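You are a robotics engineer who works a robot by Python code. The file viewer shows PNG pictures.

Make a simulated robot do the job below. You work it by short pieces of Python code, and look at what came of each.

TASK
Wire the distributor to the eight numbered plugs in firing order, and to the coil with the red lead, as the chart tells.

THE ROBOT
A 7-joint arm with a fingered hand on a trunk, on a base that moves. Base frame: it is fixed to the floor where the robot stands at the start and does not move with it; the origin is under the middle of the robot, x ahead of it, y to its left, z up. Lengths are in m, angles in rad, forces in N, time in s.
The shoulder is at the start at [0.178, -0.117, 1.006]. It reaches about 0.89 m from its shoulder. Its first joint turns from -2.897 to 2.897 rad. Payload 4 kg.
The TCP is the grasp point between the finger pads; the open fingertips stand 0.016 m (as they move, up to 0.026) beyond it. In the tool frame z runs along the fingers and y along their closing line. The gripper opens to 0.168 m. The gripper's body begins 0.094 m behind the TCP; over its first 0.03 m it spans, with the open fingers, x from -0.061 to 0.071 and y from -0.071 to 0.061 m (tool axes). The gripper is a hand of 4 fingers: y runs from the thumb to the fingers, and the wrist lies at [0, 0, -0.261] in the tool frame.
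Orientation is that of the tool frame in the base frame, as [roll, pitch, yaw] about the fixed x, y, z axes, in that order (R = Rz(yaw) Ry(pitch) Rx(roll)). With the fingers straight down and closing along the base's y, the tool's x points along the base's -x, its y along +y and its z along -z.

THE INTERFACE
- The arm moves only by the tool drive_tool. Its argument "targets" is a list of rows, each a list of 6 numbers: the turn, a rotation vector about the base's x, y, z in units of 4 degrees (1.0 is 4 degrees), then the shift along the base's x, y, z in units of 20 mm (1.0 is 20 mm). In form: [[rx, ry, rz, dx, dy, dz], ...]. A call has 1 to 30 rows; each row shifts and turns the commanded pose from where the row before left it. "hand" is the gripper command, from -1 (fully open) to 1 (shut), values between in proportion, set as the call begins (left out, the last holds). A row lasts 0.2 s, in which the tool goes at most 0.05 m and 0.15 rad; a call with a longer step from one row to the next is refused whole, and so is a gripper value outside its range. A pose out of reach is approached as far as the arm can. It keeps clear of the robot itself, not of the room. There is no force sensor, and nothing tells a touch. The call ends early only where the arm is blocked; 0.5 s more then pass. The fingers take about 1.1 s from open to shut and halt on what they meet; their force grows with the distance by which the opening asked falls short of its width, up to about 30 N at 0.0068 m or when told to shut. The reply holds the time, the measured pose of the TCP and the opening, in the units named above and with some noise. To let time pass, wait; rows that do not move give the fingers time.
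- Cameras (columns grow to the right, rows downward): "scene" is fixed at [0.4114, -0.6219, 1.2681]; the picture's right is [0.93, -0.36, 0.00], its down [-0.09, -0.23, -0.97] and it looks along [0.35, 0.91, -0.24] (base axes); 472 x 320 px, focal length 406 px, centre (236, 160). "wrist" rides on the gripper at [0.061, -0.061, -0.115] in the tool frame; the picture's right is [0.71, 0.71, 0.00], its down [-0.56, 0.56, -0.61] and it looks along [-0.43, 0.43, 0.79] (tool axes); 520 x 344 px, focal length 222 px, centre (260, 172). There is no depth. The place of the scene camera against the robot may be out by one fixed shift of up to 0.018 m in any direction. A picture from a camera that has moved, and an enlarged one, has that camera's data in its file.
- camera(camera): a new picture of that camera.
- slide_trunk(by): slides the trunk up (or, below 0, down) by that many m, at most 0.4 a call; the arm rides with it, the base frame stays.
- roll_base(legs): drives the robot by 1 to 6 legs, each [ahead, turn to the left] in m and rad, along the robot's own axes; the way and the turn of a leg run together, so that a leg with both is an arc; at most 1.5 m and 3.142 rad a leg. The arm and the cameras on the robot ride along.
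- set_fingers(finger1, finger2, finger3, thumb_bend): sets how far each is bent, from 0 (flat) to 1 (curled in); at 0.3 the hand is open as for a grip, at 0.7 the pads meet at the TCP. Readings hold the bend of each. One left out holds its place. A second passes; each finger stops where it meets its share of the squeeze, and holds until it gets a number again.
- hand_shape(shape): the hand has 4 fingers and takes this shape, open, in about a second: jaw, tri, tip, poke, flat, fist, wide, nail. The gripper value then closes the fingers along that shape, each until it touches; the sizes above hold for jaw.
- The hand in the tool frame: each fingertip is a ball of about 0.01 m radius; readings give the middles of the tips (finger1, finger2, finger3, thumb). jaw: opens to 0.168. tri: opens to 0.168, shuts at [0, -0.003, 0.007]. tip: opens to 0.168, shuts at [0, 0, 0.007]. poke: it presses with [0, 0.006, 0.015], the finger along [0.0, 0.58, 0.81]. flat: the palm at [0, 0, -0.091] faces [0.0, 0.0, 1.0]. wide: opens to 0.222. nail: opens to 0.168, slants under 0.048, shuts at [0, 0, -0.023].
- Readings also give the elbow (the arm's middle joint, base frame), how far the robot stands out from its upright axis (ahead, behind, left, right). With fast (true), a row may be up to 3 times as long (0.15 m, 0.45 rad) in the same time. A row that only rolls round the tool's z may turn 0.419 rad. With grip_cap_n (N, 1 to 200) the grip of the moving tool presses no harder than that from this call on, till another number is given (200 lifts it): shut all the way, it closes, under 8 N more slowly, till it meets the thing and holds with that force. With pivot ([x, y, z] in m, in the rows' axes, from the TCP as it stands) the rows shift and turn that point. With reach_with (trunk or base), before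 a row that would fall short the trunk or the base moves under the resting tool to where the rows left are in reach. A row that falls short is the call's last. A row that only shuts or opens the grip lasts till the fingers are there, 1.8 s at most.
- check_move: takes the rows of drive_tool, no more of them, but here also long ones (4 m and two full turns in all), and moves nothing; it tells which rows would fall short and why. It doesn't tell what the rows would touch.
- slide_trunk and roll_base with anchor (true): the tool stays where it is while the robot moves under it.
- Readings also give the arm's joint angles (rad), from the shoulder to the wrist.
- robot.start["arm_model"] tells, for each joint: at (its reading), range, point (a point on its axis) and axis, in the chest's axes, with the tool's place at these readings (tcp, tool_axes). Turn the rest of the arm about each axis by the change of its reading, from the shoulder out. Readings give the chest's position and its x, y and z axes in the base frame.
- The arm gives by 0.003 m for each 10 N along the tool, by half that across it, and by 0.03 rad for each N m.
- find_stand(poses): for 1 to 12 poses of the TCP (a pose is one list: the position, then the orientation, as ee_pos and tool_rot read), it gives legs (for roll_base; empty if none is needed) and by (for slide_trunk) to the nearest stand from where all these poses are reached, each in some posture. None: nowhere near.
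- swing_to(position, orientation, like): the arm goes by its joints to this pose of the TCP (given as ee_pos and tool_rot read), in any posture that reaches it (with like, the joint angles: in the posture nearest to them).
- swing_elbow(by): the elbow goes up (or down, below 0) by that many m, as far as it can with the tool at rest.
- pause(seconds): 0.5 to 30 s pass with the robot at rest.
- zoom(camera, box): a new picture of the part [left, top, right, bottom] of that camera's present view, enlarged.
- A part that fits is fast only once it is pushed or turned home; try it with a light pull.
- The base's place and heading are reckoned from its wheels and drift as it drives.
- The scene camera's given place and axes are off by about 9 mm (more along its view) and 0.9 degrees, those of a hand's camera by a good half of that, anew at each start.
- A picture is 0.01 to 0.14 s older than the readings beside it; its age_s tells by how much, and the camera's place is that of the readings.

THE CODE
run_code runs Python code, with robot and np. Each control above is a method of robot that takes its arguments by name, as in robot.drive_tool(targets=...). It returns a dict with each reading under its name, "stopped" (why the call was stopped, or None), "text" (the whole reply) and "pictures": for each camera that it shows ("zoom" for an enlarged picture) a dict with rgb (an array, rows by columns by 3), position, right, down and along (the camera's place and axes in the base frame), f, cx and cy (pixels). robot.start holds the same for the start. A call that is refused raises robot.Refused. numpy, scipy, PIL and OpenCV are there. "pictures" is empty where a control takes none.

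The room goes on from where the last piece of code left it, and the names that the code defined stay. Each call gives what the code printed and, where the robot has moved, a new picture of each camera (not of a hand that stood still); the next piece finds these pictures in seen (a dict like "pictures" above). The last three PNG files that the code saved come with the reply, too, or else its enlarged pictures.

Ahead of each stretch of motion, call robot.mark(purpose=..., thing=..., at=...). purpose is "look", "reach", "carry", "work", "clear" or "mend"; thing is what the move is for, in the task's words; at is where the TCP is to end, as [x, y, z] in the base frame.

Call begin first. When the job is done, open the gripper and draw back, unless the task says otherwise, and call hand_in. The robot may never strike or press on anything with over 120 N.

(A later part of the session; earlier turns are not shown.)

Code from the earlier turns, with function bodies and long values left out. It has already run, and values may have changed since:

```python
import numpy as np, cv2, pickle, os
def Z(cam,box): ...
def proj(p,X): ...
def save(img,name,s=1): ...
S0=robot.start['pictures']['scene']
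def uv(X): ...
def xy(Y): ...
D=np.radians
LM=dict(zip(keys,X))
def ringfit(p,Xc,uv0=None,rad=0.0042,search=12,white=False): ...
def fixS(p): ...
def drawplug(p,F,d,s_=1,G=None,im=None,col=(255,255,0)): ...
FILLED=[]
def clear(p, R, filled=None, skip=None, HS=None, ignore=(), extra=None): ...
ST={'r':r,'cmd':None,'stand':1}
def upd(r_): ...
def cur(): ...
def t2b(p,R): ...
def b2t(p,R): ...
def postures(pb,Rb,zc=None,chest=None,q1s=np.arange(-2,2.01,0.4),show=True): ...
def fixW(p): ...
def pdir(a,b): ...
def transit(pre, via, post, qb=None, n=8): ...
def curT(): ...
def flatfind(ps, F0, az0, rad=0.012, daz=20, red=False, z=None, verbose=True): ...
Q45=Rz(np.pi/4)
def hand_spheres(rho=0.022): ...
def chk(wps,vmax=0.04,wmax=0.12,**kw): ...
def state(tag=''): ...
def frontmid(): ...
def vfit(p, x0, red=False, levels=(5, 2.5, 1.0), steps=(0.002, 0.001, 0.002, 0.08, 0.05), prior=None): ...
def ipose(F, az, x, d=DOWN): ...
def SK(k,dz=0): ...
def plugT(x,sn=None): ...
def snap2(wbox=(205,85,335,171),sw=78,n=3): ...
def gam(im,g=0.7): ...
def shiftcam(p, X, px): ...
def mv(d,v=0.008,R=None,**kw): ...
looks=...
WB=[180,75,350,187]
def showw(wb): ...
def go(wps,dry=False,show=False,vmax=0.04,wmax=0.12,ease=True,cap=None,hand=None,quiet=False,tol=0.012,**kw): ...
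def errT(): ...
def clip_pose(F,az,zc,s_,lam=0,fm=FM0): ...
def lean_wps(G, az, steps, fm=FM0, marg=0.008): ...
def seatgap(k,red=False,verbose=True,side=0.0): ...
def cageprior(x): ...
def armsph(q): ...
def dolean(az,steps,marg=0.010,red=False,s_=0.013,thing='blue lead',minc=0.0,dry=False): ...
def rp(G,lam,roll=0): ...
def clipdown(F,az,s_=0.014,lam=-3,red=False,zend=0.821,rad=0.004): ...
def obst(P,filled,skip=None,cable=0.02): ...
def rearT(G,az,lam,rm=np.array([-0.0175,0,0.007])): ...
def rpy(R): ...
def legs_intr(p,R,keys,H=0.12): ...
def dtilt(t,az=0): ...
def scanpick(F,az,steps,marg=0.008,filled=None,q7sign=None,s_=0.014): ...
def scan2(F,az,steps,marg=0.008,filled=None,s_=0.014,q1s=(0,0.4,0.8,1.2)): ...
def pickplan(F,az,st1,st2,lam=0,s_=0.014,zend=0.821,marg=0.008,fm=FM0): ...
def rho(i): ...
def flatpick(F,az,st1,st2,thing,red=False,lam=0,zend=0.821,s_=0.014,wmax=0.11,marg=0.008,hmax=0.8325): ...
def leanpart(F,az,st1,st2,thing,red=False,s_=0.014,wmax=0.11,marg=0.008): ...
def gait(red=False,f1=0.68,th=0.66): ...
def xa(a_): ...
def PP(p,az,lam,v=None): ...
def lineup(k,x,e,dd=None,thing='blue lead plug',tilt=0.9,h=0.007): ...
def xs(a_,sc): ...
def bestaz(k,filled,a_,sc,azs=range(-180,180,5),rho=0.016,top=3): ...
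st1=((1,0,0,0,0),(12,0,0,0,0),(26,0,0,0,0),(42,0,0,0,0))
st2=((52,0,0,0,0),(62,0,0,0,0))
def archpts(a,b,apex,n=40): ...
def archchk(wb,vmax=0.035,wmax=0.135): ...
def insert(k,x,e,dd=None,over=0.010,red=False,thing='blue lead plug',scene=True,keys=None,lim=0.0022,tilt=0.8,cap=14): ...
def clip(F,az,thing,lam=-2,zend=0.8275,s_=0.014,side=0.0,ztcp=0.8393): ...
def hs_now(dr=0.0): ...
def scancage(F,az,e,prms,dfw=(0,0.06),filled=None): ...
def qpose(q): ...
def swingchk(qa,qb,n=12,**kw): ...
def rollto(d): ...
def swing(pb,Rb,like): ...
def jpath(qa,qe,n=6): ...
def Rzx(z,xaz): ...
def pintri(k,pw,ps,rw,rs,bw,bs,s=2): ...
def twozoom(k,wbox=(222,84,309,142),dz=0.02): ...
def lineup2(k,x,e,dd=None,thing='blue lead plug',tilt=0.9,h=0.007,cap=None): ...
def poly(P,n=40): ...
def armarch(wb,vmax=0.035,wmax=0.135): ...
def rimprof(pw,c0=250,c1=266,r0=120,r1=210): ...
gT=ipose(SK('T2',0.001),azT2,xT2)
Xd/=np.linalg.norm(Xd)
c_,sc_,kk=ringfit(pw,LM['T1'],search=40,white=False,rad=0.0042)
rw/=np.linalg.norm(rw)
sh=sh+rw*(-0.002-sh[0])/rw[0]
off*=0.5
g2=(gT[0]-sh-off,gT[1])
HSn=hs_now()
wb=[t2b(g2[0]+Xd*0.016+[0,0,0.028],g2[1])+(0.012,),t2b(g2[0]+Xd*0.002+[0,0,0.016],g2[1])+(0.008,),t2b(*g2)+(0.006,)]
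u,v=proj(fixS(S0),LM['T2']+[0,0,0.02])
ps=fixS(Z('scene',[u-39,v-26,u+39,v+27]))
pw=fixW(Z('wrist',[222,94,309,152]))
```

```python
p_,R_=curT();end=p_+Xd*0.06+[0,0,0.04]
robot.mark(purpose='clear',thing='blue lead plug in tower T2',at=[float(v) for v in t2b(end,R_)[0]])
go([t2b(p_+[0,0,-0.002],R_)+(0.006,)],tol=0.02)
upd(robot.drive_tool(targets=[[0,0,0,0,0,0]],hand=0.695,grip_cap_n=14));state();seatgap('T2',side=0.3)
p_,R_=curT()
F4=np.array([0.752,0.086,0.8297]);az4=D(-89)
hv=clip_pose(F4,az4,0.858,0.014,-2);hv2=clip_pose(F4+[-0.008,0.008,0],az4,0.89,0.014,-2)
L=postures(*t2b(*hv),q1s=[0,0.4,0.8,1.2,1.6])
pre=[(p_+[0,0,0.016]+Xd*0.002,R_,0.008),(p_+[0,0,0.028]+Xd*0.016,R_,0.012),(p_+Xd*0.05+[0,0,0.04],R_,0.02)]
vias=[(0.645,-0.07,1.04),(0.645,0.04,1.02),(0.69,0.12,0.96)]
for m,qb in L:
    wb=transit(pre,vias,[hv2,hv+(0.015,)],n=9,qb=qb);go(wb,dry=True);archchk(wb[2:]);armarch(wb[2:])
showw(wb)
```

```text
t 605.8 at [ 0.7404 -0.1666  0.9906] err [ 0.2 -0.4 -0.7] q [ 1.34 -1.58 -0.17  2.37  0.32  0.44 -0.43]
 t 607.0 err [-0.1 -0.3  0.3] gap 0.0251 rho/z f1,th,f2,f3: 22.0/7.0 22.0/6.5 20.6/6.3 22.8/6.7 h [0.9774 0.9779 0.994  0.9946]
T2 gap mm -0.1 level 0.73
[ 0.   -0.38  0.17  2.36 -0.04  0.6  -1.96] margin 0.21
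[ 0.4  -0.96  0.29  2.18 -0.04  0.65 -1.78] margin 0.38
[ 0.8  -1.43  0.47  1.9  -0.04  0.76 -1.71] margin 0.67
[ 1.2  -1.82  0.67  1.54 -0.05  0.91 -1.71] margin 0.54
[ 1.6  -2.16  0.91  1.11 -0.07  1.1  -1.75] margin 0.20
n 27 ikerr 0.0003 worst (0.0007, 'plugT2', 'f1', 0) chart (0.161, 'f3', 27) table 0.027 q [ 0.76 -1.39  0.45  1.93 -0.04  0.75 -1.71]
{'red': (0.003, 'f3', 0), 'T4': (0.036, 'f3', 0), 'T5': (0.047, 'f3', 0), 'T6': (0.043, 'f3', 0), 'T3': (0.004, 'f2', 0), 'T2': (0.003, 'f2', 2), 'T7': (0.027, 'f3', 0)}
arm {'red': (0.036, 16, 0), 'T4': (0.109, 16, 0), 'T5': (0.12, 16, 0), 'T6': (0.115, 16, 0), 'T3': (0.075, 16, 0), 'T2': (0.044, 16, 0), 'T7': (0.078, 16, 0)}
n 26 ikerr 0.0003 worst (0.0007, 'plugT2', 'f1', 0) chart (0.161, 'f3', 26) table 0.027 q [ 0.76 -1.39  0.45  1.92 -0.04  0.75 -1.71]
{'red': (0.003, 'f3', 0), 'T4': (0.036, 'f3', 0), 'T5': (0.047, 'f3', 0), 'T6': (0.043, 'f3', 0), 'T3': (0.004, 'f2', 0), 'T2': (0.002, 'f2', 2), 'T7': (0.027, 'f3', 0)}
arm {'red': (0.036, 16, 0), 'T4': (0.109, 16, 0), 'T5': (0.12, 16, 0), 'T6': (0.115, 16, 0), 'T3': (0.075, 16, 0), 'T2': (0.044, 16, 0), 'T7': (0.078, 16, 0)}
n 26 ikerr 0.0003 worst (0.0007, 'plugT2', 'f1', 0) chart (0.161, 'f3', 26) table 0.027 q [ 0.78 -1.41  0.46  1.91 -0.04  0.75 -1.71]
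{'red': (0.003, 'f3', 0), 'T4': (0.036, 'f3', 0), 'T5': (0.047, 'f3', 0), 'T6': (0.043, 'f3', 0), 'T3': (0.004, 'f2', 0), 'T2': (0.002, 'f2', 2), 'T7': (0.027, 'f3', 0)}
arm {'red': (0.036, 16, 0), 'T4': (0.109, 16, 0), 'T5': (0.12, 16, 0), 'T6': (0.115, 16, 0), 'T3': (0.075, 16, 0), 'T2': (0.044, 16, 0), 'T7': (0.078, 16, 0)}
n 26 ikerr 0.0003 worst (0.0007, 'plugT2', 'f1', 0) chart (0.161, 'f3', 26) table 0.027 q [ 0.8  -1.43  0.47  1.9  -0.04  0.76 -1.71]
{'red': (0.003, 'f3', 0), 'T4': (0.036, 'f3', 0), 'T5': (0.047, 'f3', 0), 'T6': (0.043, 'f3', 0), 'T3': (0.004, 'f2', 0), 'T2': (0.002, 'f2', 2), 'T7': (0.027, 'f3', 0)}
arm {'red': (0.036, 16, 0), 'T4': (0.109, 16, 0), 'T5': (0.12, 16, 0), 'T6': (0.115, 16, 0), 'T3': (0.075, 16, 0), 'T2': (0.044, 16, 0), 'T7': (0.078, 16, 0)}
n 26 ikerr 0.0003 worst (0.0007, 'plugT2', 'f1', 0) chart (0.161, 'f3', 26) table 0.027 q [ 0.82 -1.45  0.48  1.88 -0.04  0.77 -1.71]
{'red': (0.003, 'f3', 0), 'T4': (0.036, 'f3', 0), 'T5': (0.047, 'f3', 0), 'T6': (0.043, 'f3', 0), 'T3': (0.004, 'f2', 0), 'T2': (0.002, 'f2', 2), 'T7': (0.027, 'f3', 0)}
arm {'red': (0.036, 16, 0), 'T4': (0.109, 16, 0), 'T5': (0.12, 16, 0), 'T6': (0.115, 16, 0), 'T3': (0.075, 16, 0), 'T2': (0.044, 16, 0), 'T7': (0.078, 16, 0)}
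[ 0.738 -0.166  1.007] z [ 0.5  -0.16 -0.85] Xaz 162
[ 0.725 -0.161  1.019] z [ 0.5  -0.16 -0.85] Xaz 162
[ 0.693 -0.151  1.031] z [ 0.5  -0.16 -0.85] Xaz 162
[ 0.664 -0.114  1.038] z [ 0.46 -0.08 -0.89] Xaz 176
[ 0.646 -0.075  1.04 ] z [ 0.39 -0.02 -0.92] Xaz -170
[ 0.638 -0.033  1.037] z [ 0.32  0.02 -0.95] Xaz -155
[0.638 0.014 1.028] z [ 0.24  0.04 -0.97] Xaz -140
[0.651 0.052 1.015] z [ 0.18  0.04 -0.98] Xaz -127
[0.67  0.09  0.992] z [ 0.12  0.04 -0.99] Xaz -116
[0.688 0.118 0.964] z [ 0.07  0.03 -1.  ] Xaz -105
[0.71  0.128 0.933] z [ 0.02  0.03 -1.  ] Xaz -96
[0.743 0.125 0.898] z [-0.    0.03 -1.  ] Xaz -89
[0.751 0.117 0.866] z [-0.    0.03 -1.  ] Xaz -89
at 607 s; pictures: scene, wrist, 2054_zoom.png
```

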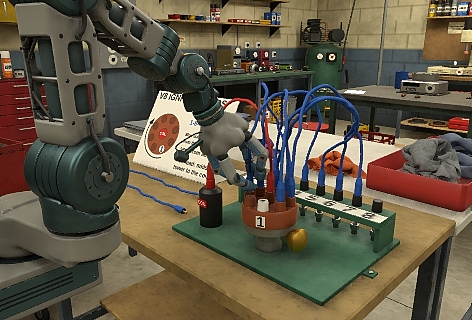

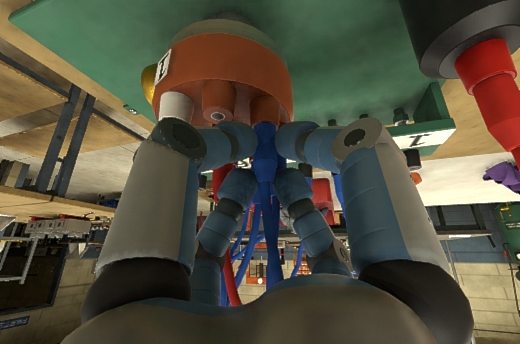

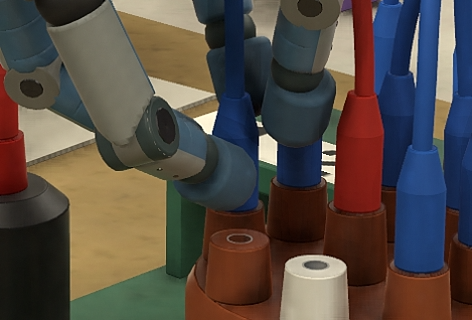

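```python
wb=transit(pre,vias,[hv2,hv+(0.015,)],n=9,qb=L[2][1])
cl=[clear(*b2t(*w_[:2]),ignore=('table',)) for w_ in wb[3:]];print(cl)
if chk(wb) and min(c[0] for c in cl)>0.008:
    robot.mark(purpose='reach',thing='blue lead for plug 1',at=[float(v) for v in t2b(*clip_pose(F4,az4,0.8275,0.014,-2))[0]])
    go(wb,hand=0.70,cap=14,wmax=0.14);state()
    for k in ['T2','T7','C']: seatgap(k,red=(k=='C'))
    pw_,ps_=looks(F4);F4,az4,im,sc_=flatfind([pw_,ps_],F4,az4,rad=0.008,daz=12);save(im,'a.png',1.2)
```

```text
[(0.059, 'plugT2', 'f3'), (0.0815, 'plugcoil', 'f2'), (0.0763, 'plugcoil', 'f3'), (0.0804, 'plugcoil', 'f3'), (0.0868, 'plugcoil', 'th'), (0.0747, 'plugcoil', 'th'), (0.0844, 'plugcoil', 'th'), (0.0595, 'plugcoil', 'cam'), (0.0284, 'plugcoil', 'cam'), (0.016, 'plugcoil', 'cam')]
n 26 ikerr 0.0003 worst (0.0007, 'plugT2', 'f1', 0) chart (0.161, 'f3', 26) table 0.027 q [ 0.78 -1.41  0.46  1.91 -0.04  0.75 -1.71]
every row is in reach
t 612.1 at [0.7535 0.1183 0.8646] err [ 2.   1.6 -1. ] q [ 0.79 -1.41  0.47  1.88 -0.04  0.77 -1.71]
 t 612.1 err [ 2.   1.6 -1. ] gap 0.0252 rho/z f1,th,f2,f3: 22.0/7.0 22.0/6.5 21.9/6.1 22.8/6.6 h [0.8571 0.8575 0.8591 0.8586]
T2 gap mm -0.0 level 1.00
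T7 gap mm 0.5 level 1.00
C gap mm 0.2 level 0.99
plug at 0.7494 0.0853 az -90.5 score 0.25
at 612 s; pictures: scene, wrist, a.png
```

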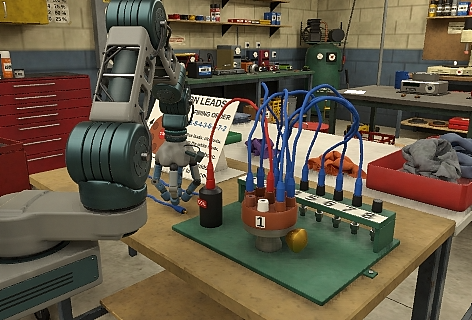

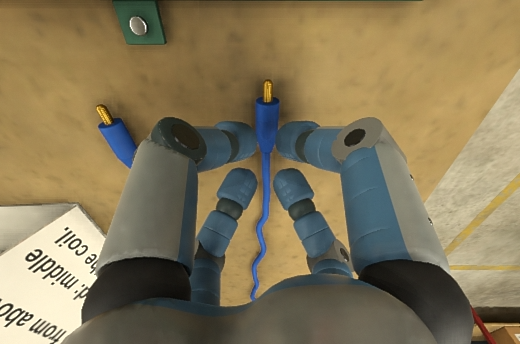

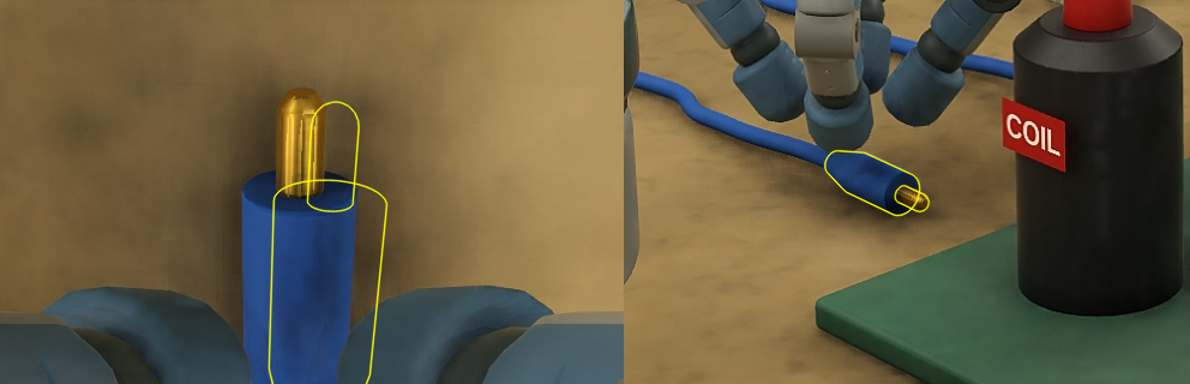

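```python
F4,az4,im,sc_=flatfind([pw_],F4,az4,rad=0.008,daz=12);save(im,'b.png',1.2)
if sc_>0.3:
    ok=clip(F4,az4,'blue lead for plug 1',lam=-3,zend=0.8275);print(ok)
    w=fixW(Z('wrist',WB));x,im=vfit(w,np.r_[frontmid()+0.014*pdir(D(0),0),D(0),0],levels=(3,1.2));save(im,'a.png',1.5)
```

```text
plug at 0.7539 0.0836 az -89.3 score 0.46
t 613.5 at [0.7518 0.112  0.8379] err [0.3 0.7 1.9] q [ 0.81 -1.41  0.53  1.91 -0.05  0.68 -1.73]
down t 613.5 err [0.3 0.7 1.9] gap 0.0268 rho/z f1,th,f2,f3: 22.4/6.2 23.1/6.6 21.9/6.1 22.8/6.6 h [0.831  0.8305 0.8325 0.8321]
True
F [ 0.0282 -0.0003  0.008 ] a -1.5 b 0.2 | s12 up2.1 r16.5 | s12 up1.7 r16.1 | s43 up3.0 r16.2 | s44 up2.6 r15.7 score 0.39
at 614 s; pictures: scene, wrist, b.png, a.png
```

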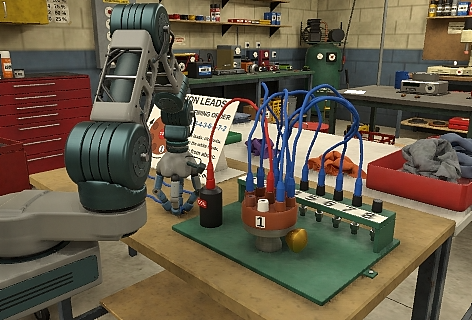

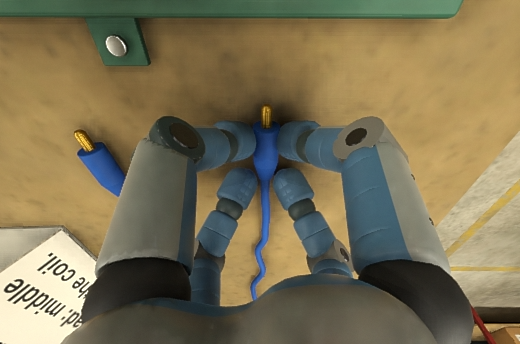

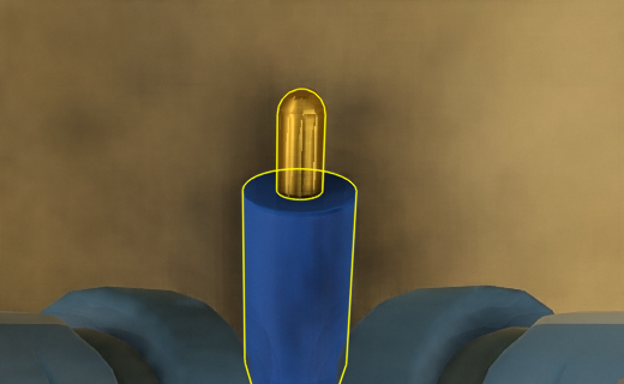

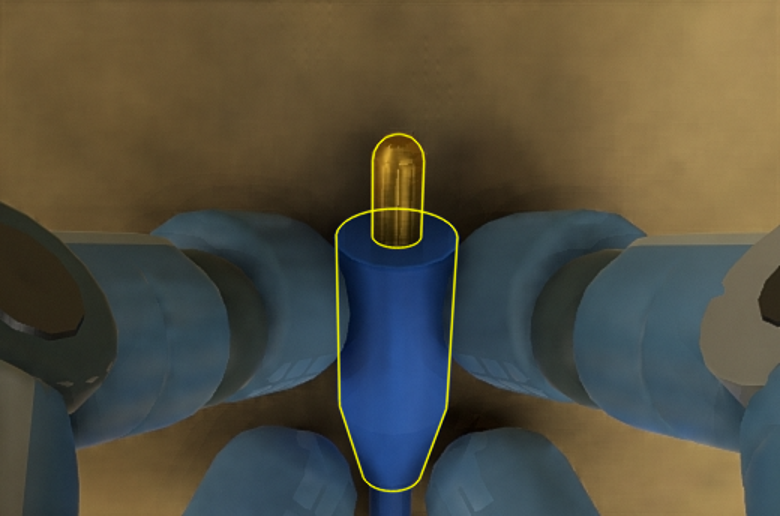

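```python
fm=frontmid();p_,R_=curT();G=p_+R_@Q45.T@fm;wl=lean_wps(G,az4,tuple(st1)+tuple(st2),fm,0.008)
ok=chk(wl,wmax=0.11)
if ok and ST['chart']>0.03:
    x=leanpart(F4,az4,st1,st2,'blue lead for plug 1');print(x)
    if x is not None:
        sn=snap2(wbox=WB,n=1,sw=60);F_,d_=plugT(x,sn)
        save(drawplug(sn['s'],xy(F_),xy(d_),2,im=gam(cv2.resize(sn['s']['rgb'],None,fx=2,fy=2,interpolation=cv2.INTER_CUBIC))),'b.png')
```

```text
n 12 ikerr 0.0 worst (0.0057, 'coil', 'cam', 0) chart (0.137, 'f3', 12) table -0.003 q [-0.24 -0.81  1.13  1.55  1.4   1.1  -2.44]
every row is in reach
t 615.8 at [0.7506 0.1105 0.8563] err [-0.9 -1.2  0. ] q [ 0.18 -1.21  0.82  1.68  0.92  1.12 -2.08]
lean t 615.8 err [-0.9 -1.2  0. ] gap 0.0262 rho/z f1,th,f2,f3: 21.1/6.7 21.9/5.5 21.9/6.1 22.8/6.6 h [0.8612 0.8625 0.8415 0.8405]
plug colour between the tips 1.00
catch t 617.0 err [-0.7 -1.  -0.3] gap 0.0155 rho/z f1,th,f2,f3: 22.4/6.7 21.9/5.5 16.4/7.2 18.1/7.6 h [0.8615 0.8622 0.8427 0.8417]
t 618.5 at [0.7526 0.1077 0.8609] err [ 1.  -1.1  0. ] q [-0.27 -0.75  1.11  1.57  1.38  1.09 -2.42]
lean2 t 618.5 err [ 1.  -1.1  0. ] gap 0.0154 rho/z f1,th,f2,f3: 22.4/6.7 21.5/6.1 15.9/6.8 16.1/7.0 h [0.8717 0.8711 0.8473 0.8477]
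F [ 0.0215 -0.002   0.0164] a 47.9 b -1.1 | s11 up2.3 r17.8 | s12 up2.0 r13.9 | s30 up-18.2 r21.9 | s29 up-18.0 r20.6 score 0.33
[ 0.0215 -0.002   0.0164  0.8358 -0.0191]
at 619 s; pictures: scene, wrist, a.png, b.png
```

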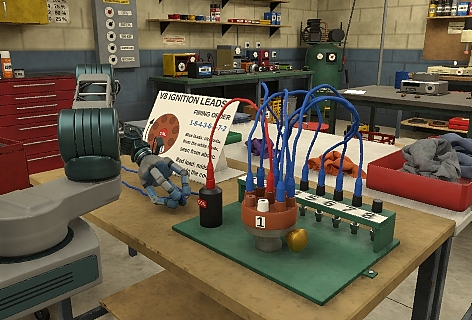

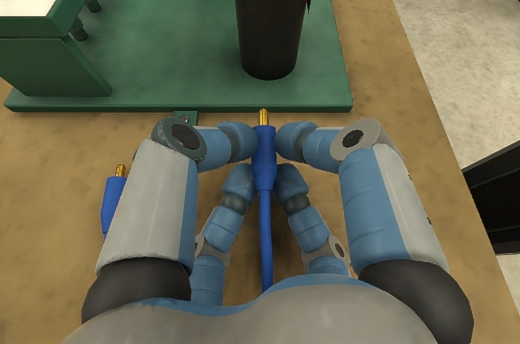

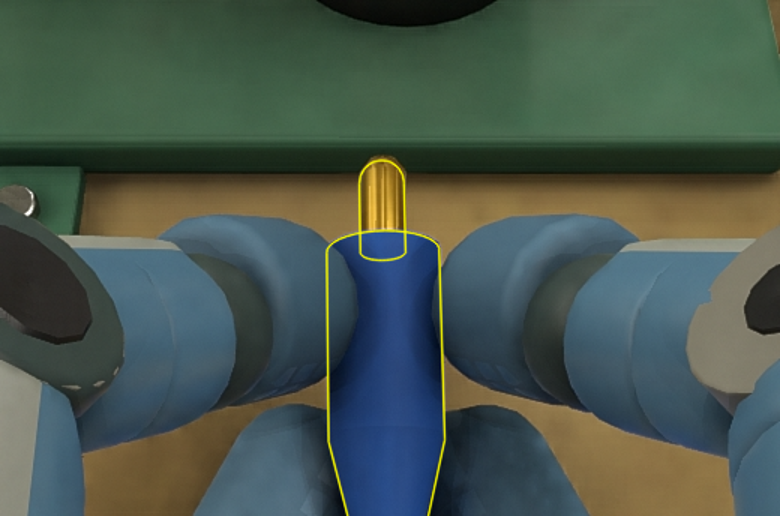

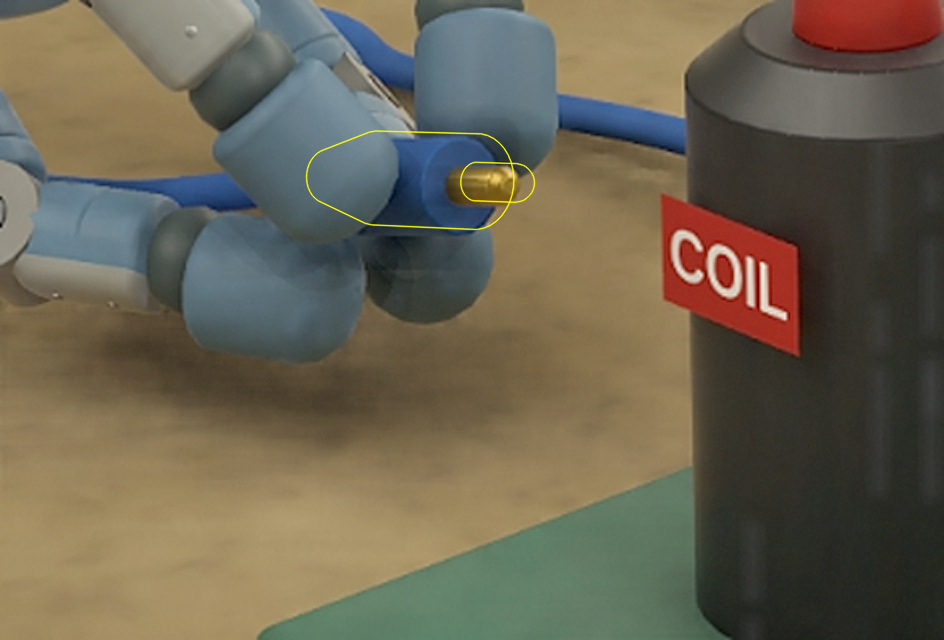

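```python
x=gait(th=0.648)
if x[0]>0.012 and abs(x[1])<0.005:
    upd(robot.drive_tool(targets=[[0,0,0,0,0,0]],hand=1,grip_cap_n=7));state()
    w=fixW(Z('wrist',WB));x,im=vfit(w,np.array([0.016,0,0.022,D(56),0]),prior=cageprior);save(im,'b.png',1.5)
    sn=snap2(wbox=WB,n=1,sw=60);F_,d_=plugT(x,sn)
    save(drawplug(sn['s'],xy(F_),xy(d_),2,im=gam(cv2.resize(sn['s']['rgb'],None,fx=2,fy=2,interpolation=cv2.INTER_CUBIC))),'c.png')
```

```text
t 619.4 err [ 0.9 -0.9  0. ] gap 0.0244 rho/z f1,th,f2,f3: 27.7/7.6 28.3/5.6 15.9/6.8 16.1/7.0 h [0.8745 0.8759 0.8473 0.8477]
 t 620.7 err [ 0.9 -0.9 -0.1] gap 0.0151 rho/z f1,th,f2,f3: 20.1/7.9 22.1/6.1 15.9/6.8 16.1/7.0 h [0.8694 0.872  0.8472 0.8476]
F [ 0.0184 -0.0023  0.0185] a 53.7 b -4.3 | s12 up2.7 r16.1 | s10 up5.3 r14.8 | s28 up-17.3 r20.6 | s26 up-17.1 r20.4 score 0.26
 t 621.5 err [ 0.9 -1.  -0.1] gap 0.021 rho/z f1,th,f2,f3: 18.4/8.1 20.9/5.3 14.2/5.6 14.8/6.7 h [0.8685 0.8716 0.849  0.849 ]
F [ 0.0153 -0.0034  0.021 ] a 58.7 b -5.3 | s14 up4.8 r15.9 | s13 up7.9 r14.7 | s28 up-13.9 r17.5 | s25 up-14.0 r17.3 score 0.22
at 622 s; pictures: scene, wrist, a.png, b.png, c.png
```

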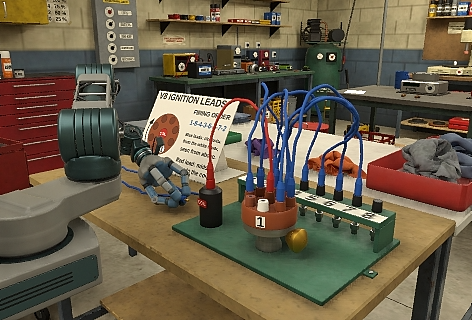

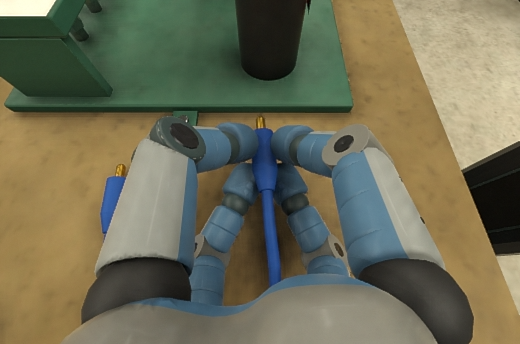

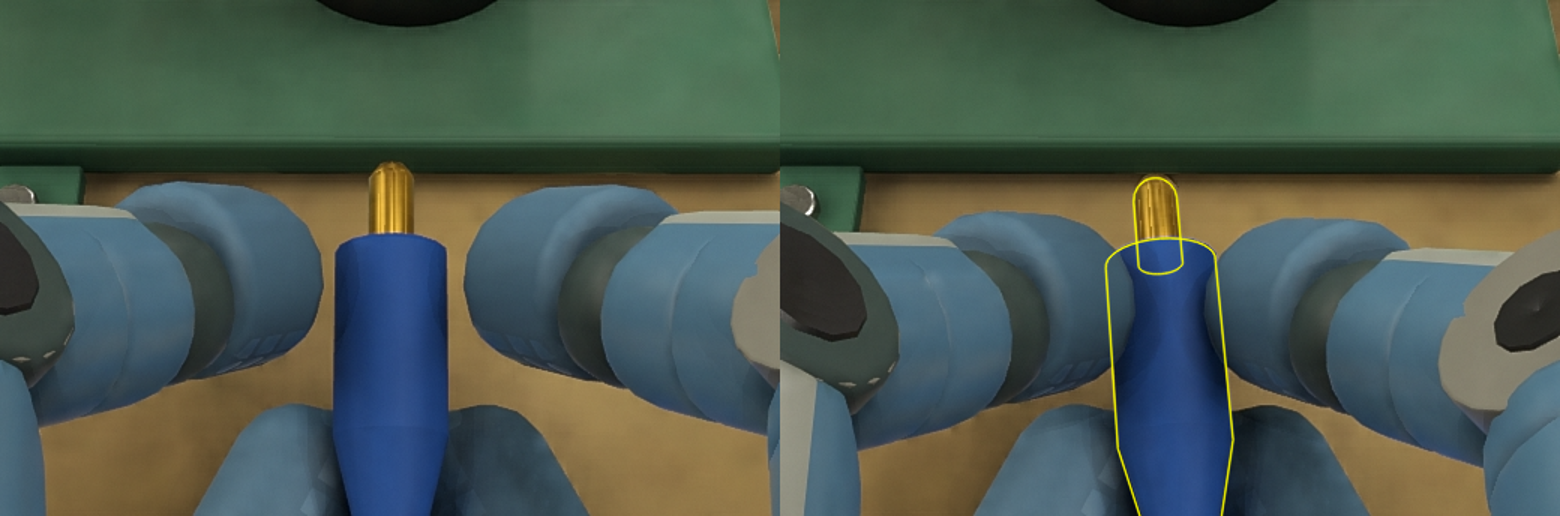

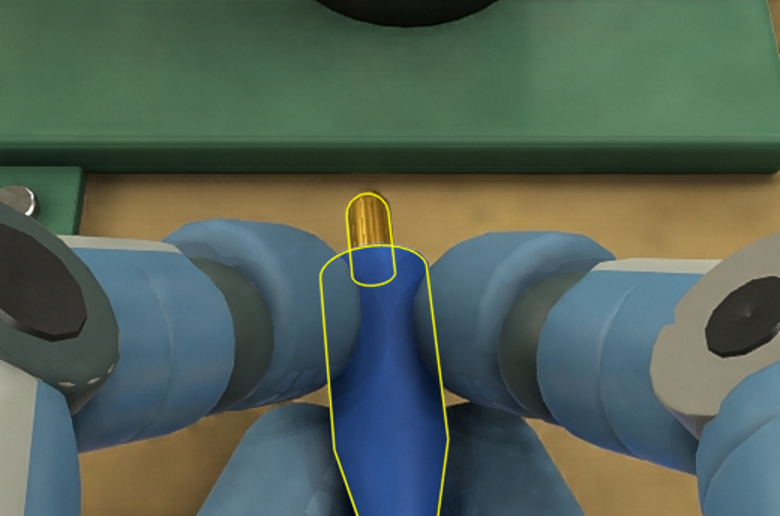

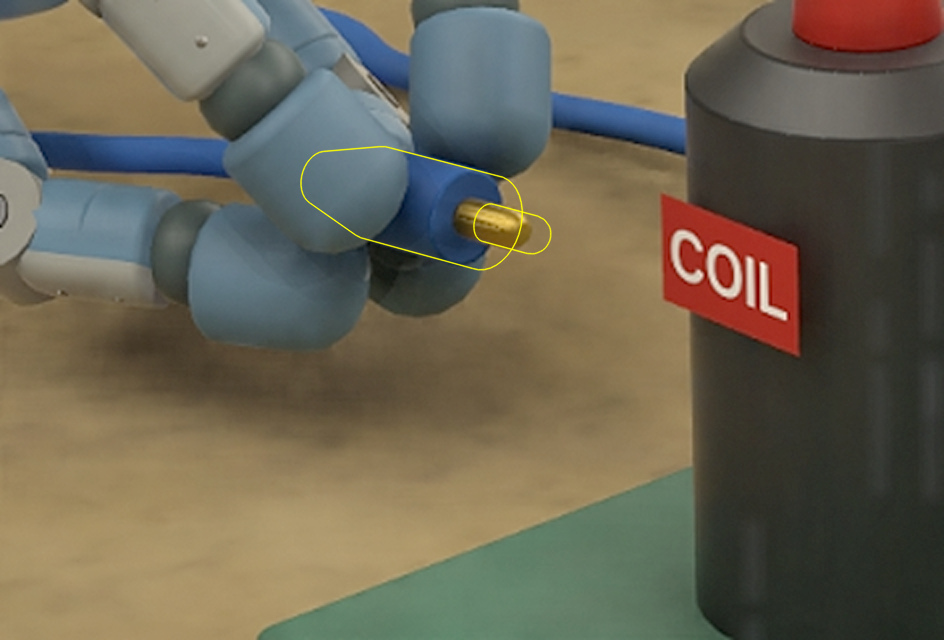

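```python
HSn=hs_now()
HS7=None
def scanaz(k,filled,x_,HS,azs=range(-100,101,4),top=4):
    o=[(clear(*ipose(SK(k),az_,x_),HS=HS,ignore=(k,),filled=filled),az_) for az_ in azs];v=np.array([c[0][0] for c in o])
    pk=[i for i in range(1,len(v)-1) if v[i]>=v[i-1] and v[i]>v[i+1]]
    return ' '.join('%d:%.1f(%s,%s)'%(o[i][1],v[i]*1000,o[i][0][1],o[i][0][2]) for i in sorted(pk,key=lambda i:-v[i])[:top])
def hs_rho(f1,th,f2,f3):
    rs=dict(f1=f1,th=th,f2=f2,f3=f3);C_,r_,tag=hand_spheres(0.016);C_=C_.copy()
    for k,v in rs.items(): C2,_,t2=hand_spheres(v);C_[tag==k]=C2[t2==k]
    return C_,r_,tag
HSa=hs_rho(0.0165,0.019,0.0124,0.0145)
for nm,x_,HS in (('now',np.array([0.0145,-0.0034,0.0225,D(59),D(-5)]),HSn),('crept',np.array([0.0112,-0.004,0.0240,D(67),D(-6.5)]),HSa),('high',np.array([0.0145,-0.0006,0.030,D(60),D(2)]),hs_rho(0.0149,0.0163,0.0152,0.0167))):
    print(nm)
    print('  T1 first',scanaz('T1',FILLED,x_,HS));print('     T0 last',scanaz('T0',FILLED+['T1'],x_,HS))
    print('  T0 first',scanaz('T0',FILLED,x_,HS));print('     T1 last',scanaz('T1',FILLED+['T0'],x_,HS))
```

```text
now
  T1 first 32:2.1(plugC,f3) -44:1.4(plugT2,f1) 64:-2.3(plugT7,th) 92:-5.0(plugT2,f3)
     T0 last 60:-1.9(plugT7,th) -8:-3.6(plugT7,f3) -92:-4.0(plugT7,f2) -68:-6.0(plugT1,f1)
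  T0 first -52:4.0(plugC,f2) -40:4.0(plugC,f2) 52:1.2(plugT7,th) -92:-4.0(plugT7,f2)
     T1 last 12:-1.8(plugT2,f2) -56:-3.4(plugT2,f1) 92:-5.0(plugT2,f3) 68:-7.8(plugT0,th)
crept
  T1 first -40:3.2(plugT2,f2) 24:-0.2(plugT2,f2) 60:-0.8(plugC,f3) 84:-6.0(plugT7,th)
     T0 last 60:-2.0(plugT1,f2) -16:-3.8(plugT1,f1) -88:-4.1(plugT2,f1) -68:-6.2(plugT1,f1)
  T0 first -48:4.1(plugC,f2) 48:3.7(plugT7,th) -88:-4.1(plugT2,f1)
     T1 last 16:-1.9(plugT2,f2) -60:-3.9(plugT0,f3) 84:-6.0(plugT7,th) 68:-8.1(plugT0,th)
high
  T1 first 32:6.5(plugT2,f2) 60:5.4(plugT2,f3) -52:1.2(plugT2,f1) 96:-2.3(plugT2,f3)
     T0 last 60:0.8(plugT7,th) -8:0.1(plugT7,f3) -92:-2.2(plugT7,f2) -68:-7.1(plugT1,f1)
  T0 first -28:4.8(plugT7,f3) 52:3.8(plugT7,th) -60:0.2(plugC,f2) -92:-2.2(plugT7,f2)
     T1 last 12:0.9(plugT2,f2) -52:-0.0(plugT0,f3) 96:-2.3(plugT2,f3) 72:-7.7(plugT0,th)
at 622 s; pictures: none, as the robot has not moved
```

```python
azT0=-47;xg=np.array([0.0125,-0.004,0.0235,D(64),D(-6)])
tgt=ipose(SK('T0',0.028),azT0,xg);top=ipose(SK('T0',0.055)+[-0.006,0.004,0],azT0,xg)
L=postures(*t2b(*tgt),q1s=[0.4,0.8,1.2,1.6])
p_,R_=curT();pre=[(p_+[-0.012,0,0.028],R_,0.02)]
vias=[(0.68,0.09,0.94),(0.625,0.02,1.0),(0.62,-0.10,1.04),(0.66,-0.18,1.055)]
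for m,qb in L[-2:]:
    wb=transit(pre,vias,[top,tgt+(0.015,)],qb=qb,n=11);print(chk(wb,vmax=0.03,wmax=0.11));archchk(wb);armarch(wb)
showw(wb);print([clear(*b2t(*w_[:2]),ignore=('table',))[0] for w_ in wb])
```

```text
[ 0.4   0.21 -0.56  2.54  0.    0.7  -0.55] margin 0.03
[ 0.8  -0.68 -0.5   2.5   0.28  0.7  -0.29] margin 0.06
[ 1.2  -1.29 -0.28  2.34  0.39  0.68 -0.14] margin 0.23
[ 1.6  -1.71 -0.03  2.09  0.39  0.68 -0.13] margin 0.47
n 32 ikerr 0.0002 worst (0.0066, 'plugC', 'f2', 32) chart (0.137, 'f3', 0) table 0.009 q [ 1.44 -1.56 -0.12  2.19  0.4   0.68 -0.12]
every row is in reach
True
{'red': (-0.003, 'f2', 27), 'T4': (0.04, 'f2', 27), 'T5': (0.036, 'f2', 27), 'T6': (0.026, 'f2', 27), 'T3': (0.041, 'f2', 27), 'T2': (0.015, 'f1', 27), 'T7': (0.01, 'f2', 27)}
arm {'red': (0.038, 16, 27), 'T4': (0.107, 16, 27), 'T5': (0.109, 16, 27), 'T6': (0.097, 16, 27), 'T3': (0.078, 16, 27), 'T2': (0.048, 16, 27), 'T7': (0.06, 16, 27)}
n 32 ikerr 0.0002 worst (0.0066, 'plugC', 'f2', 32) chart (0.137, 'f3', 0) table 0.009 q [ 1.25 -1.35 -0.24  2.31  0.39  0.68 -0.13]
every row is in reach
True
{'red': (-0.003, 'f2', 27), 'T4': (0.04, 'f2', 27), 'T5': (0.036, 'f2', 27), 'T6': (0.026, 'f2', 27), 'T3': (0.041, 'f2', 27), 'T2': (0.015, 'f2', 23), 'T7': (0.01, 'f2', 27)}
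arm {'red': (0.038, 16, 27), 'T4': (0.107, 16, 27), 'T5': (0.11, 16, 27), 'T6': (0.097, 16, 27), 'T3': (0.078, 16, 27), 'T2': (0.048, 16, 27), 'T7': (0.06, 16, 27)}
[0.74  0.109 0.889] z [ 0.01 -0.88 -0.47] Xaz -89
[0.705 0.103 0.917] z [ 0.07 -0.89 -0.44] Xaz -96
[0.677 0.087 0.943] z [ 0.1  -0.88 -0.46] Xaz -106
[0.653 0.063 0.97 ] z [ 0.07 -0.83 -0.55] Xaz -116
[0.631 0.032 0.993] z [-0.04 -0.66 -0.75] Xaz -126
[ 0.618 -0.003  1.011] z [-0.05 -0.49 -0.87] Xaz -136
[ 0.615 -0.046  1.025] z [-0.02 -0.35 -0.94] Xaz -150
[ 0.618 -0.088  1.037] z [ 0.06 -0.25 -0.97] Xaz -166
[ 0.628 -0.128  1.047] z [ 0.17 -0.21 -0.96] Xaz 178
[ 0.649 -0.167  1.054] z [ 0.27 -0.22 -0.94] Xaz 161
[ 0.677 -0.197  1.053] z [ 0.33 -0.24 -0.91] Xaz 145
[ 0.712 -0.222  1.041] z [ 0.37 -0.26 -0.89] Xaz 130
[ 0.718 -0.226  1.014] z [ 0.37 -0.26 -0.89] Xaz 130
[0.0759, 0.0862, 0.0863, 0.0884, 0.0913, 0.0753, 0.0808, 0.1011, 0.0869, 0.0625, 0.0454, 0.0204, 0.0066]
at 622 s; pictures: scene, wrist
```

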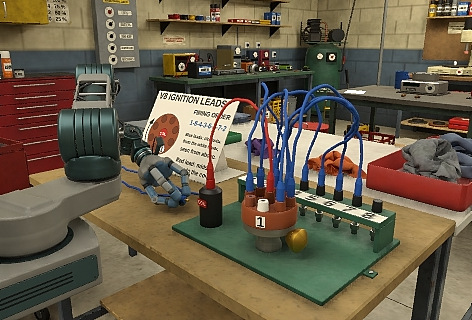

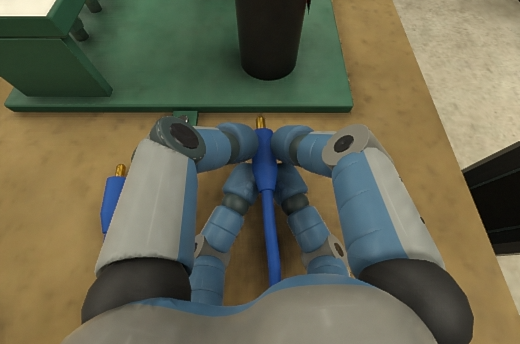

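```python
azT0=-42
tgt=ipose(SK('T0',0.028),azT0,xg);top=ipose(SK('T0',0.055)+[-0.006,0.004,0],azT0,xg)
L=postures(*t2b(*tgt),q1s=[1.4]);wb=transit(pre,vias,[top,tgt+(0.015,)],qb=L[0][1],n=11)
if chk(wb,vmax=0.03,wmax=0.11) and ST['chart']>0.03:
    robot.mark(purpose='carry',thing='blue lead for plug 1',at=[float(v) for v in t2b(*tgt)[0]])
    ok=go(wb,vmax=0.03,wmax=0.11,cap=7);state()
    w=fixW(Z('wrist',WB));x,im=vfit(w,xg,prior=cageprior);save(im,'c.png',1.5)
    pw,ps=twozoom('T0');print(proj(pw,LM['T0'])*2,proj(ps,LM['T0'])*2);F_,d_=plugT(x);print('kin',np.round((F_+0.0107*d_-SK('T0'))*1000,1),d_)
```

```text
[ 1.4  -1.47 -0.18  2.24  0.32  0.66 -0.2 ] margin 0.32
n 32 ikerr 0.0002 worst (0.0049, 'plugC', 'f2', 32) chart (0.137, 'f3', 0) table 0.009 q [ 1.29 -1.35 -0.24  2.31  0.32  0.66 -0.21]
every row is in reach
t 628.8 at [ 0.7191 -0.2277  1.0151] err [ 0.8 -1.5  0.7] q [ 0.88 -0.72 -0.49  2.49  0.21  0.69 -0.35]
 t 628.8 err [ 0.8 -1.5  0.7] gap 0.021 rho/z f1,th,f2,f3: 16.6/6.1 20.2/4.5 13.1/5.4 14.8/6.7 h [1.0059 1.0034 1.0153 1.0123]
F [ 0.0135 -0.0042  0.0196] a 64.5 b -5.8 | s15 up3.9 r15.3 | s12 up7.0 r13.5 | s24 up-14.5 r18.2 | s21 up-15.5 r18.0 score 0.21
[435.5569 244.4985] [469.6896 424.3032]
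kin [-1.3 -0.2 21. ] [ 0.0113 -0.0071 -0.9999]
at 629 s; pictures: scene, wrist, c.png, a.png, b.png
```

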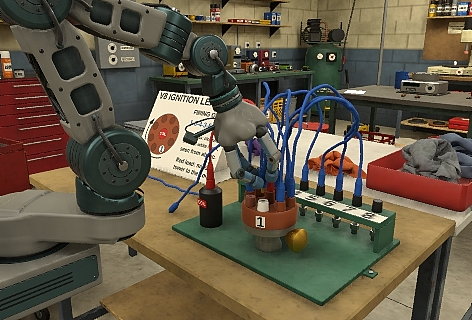

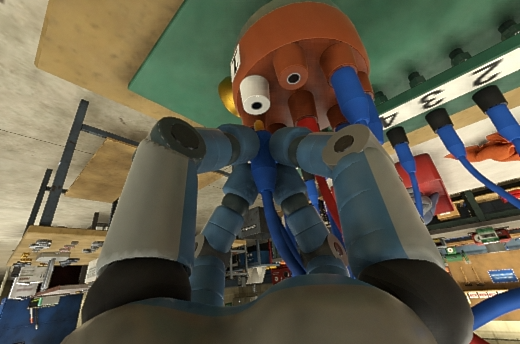

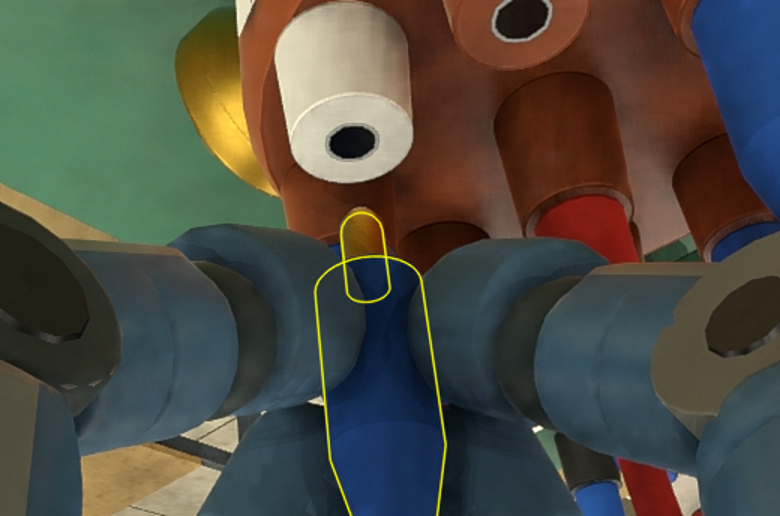

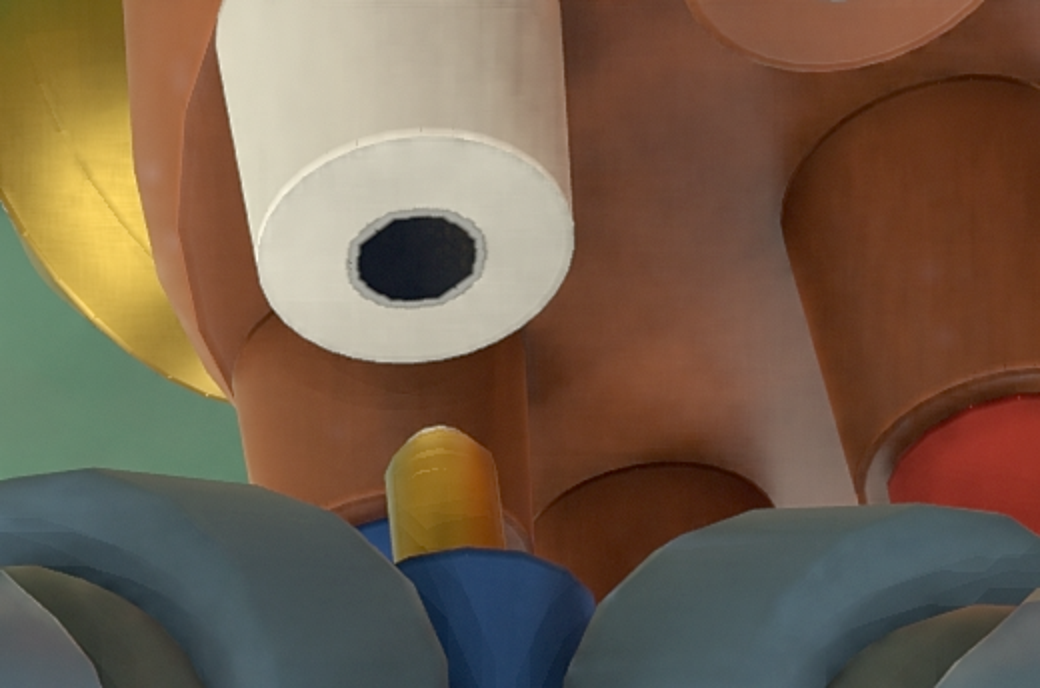

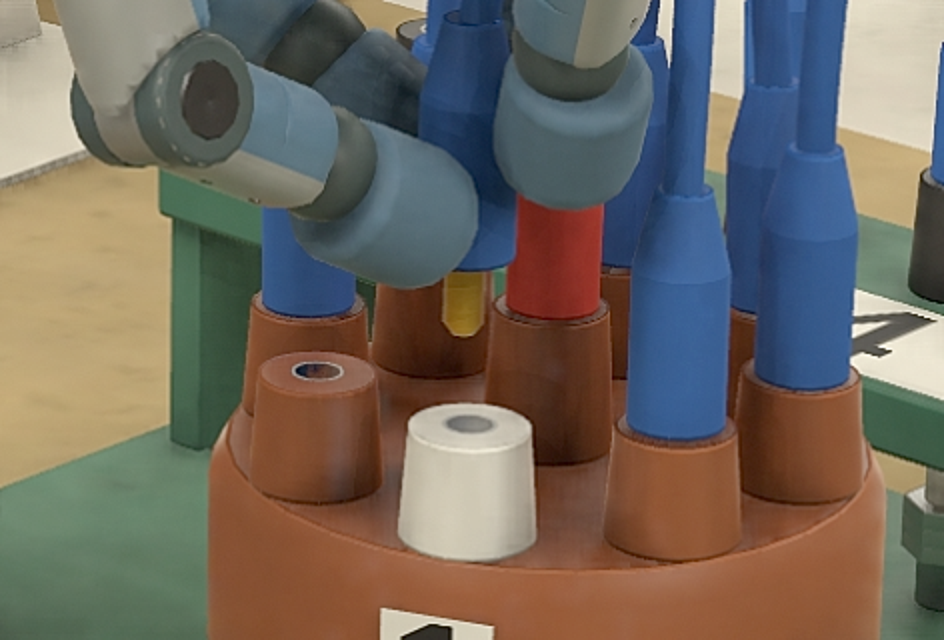

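```python
e=pintri('T0',pw,ps,(417,258),(468,423),(441,480),(463,317))
lineup2('T0',x,e,None,cap=7);state()
pw,ps=twozoom('T0',wbox=(222,94,309,152))
```

```text
ball-socket [-1.3  0.8 19.2] res [0.2 0.2]
t 629.8 at [ 0.7188 -0.2267  1.0014] err [-0.8  0.3 -0.8] q [ 0.88 -0.72 -0.47  2.52  0.2   0.63 -0.34]
 t 629.8 err [-0.8  0.3 -0.8] gap 0.021 rho/z f1,th,f2,f3: 16.6/6.1 20.2/4.5 13.1/5.4 14.8/6.7 h [0.9922 0.9897 1.0016 0.9986]
at 630 s; pictures: scene, wrist, a.png, b.png
```

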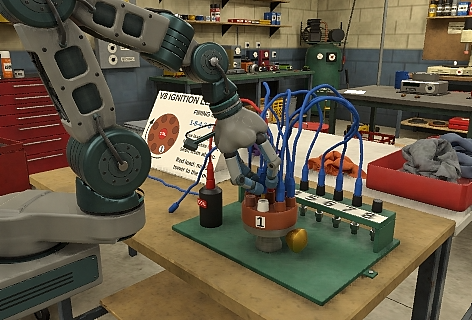

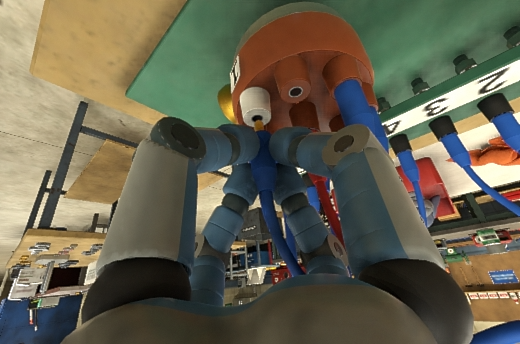

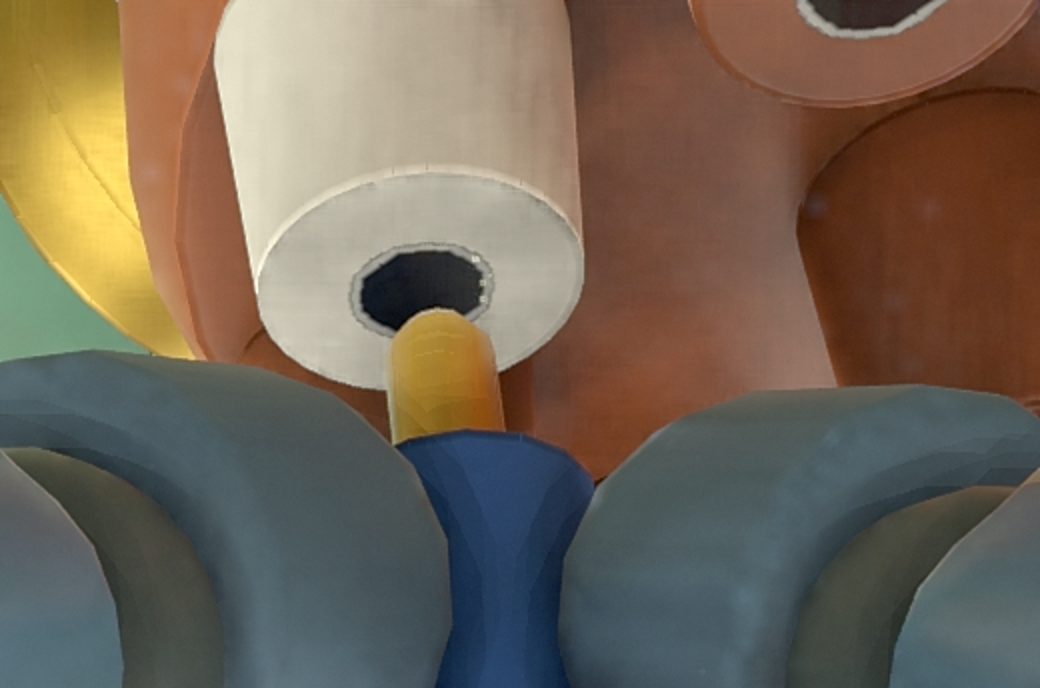

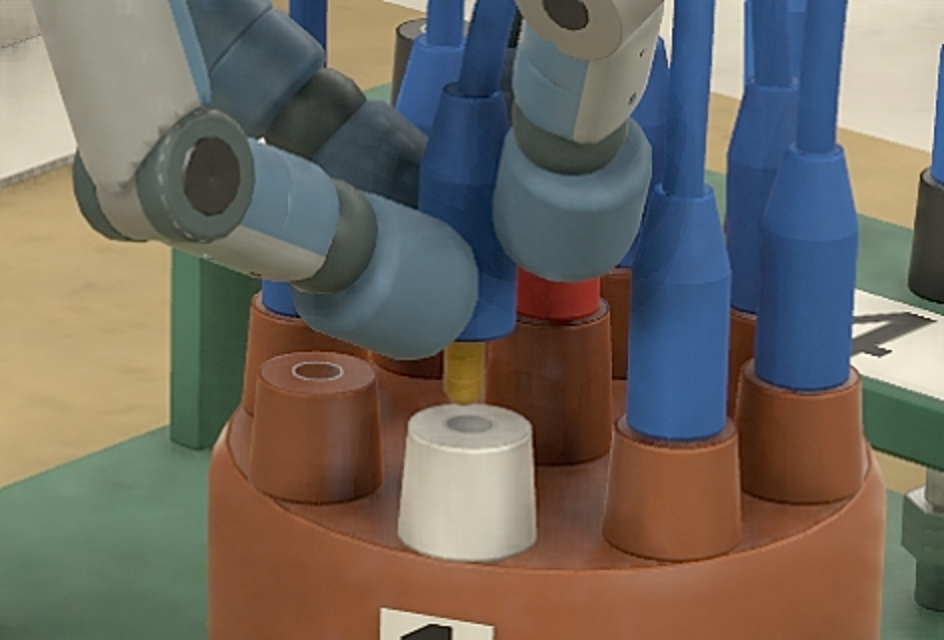

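```python
def press2(k,e,over=0.011,lat=0.0017,cap=12,gain=0.85):
    p_,R_=curT();Xd=(R_@Q45.T)[:,0];Xd=np.r_[Xd[:2],0];Xd/=np.linalg.norm(Xd);h=e[2]+0.0107;s_=np.array([-gain*e[0],-gain*e[1],0])
    go([t2b(p_+s_+[0,0,-max(0.001,e[2]-0.005)],R_)+(0.004,),t2b(p_+s_+[0,0,-h+0.003],R_)+(0.006,),t2b(p_+s_-Xd*lat+[0,0,-h-over],R_)+(0.006,)],tol=0.03,cap=cap);state();return Xd
e=pintri('T0',pw,ps,(423,290),(468,423),(442,362),(464,387))
if np.hypot(e[0],e[1])<0.002:
    Xd=press2('T0',e);seatgap('T0',side=0.4)
    pw,ps=twozoom('T0',wbox=(222,104,309,162))
```

```text
ball-socket [-0.2  0.9  6.3] res [0.03 0.03]
t 631.4 at [ 0.7201 -0.2274  0.9831] err [-0.9  1.7  8.9] q [ 0.96 -0.86 -0.38  2.54  0.22  0.53 -0.28]
 t 631.4 err [-0.9  1.7  8.9] gap 0.0211 rho/z f1,th,f2,f3: 16.2/6.1 19.6/4.0 13.0/5.4 13.5/6.3 h [0.9737 0.972  0.9833 0.9809]
T0 gap mm -0.3 level 0.80
at 631 s; pictures: scene, wrist, a.png, b.png
```

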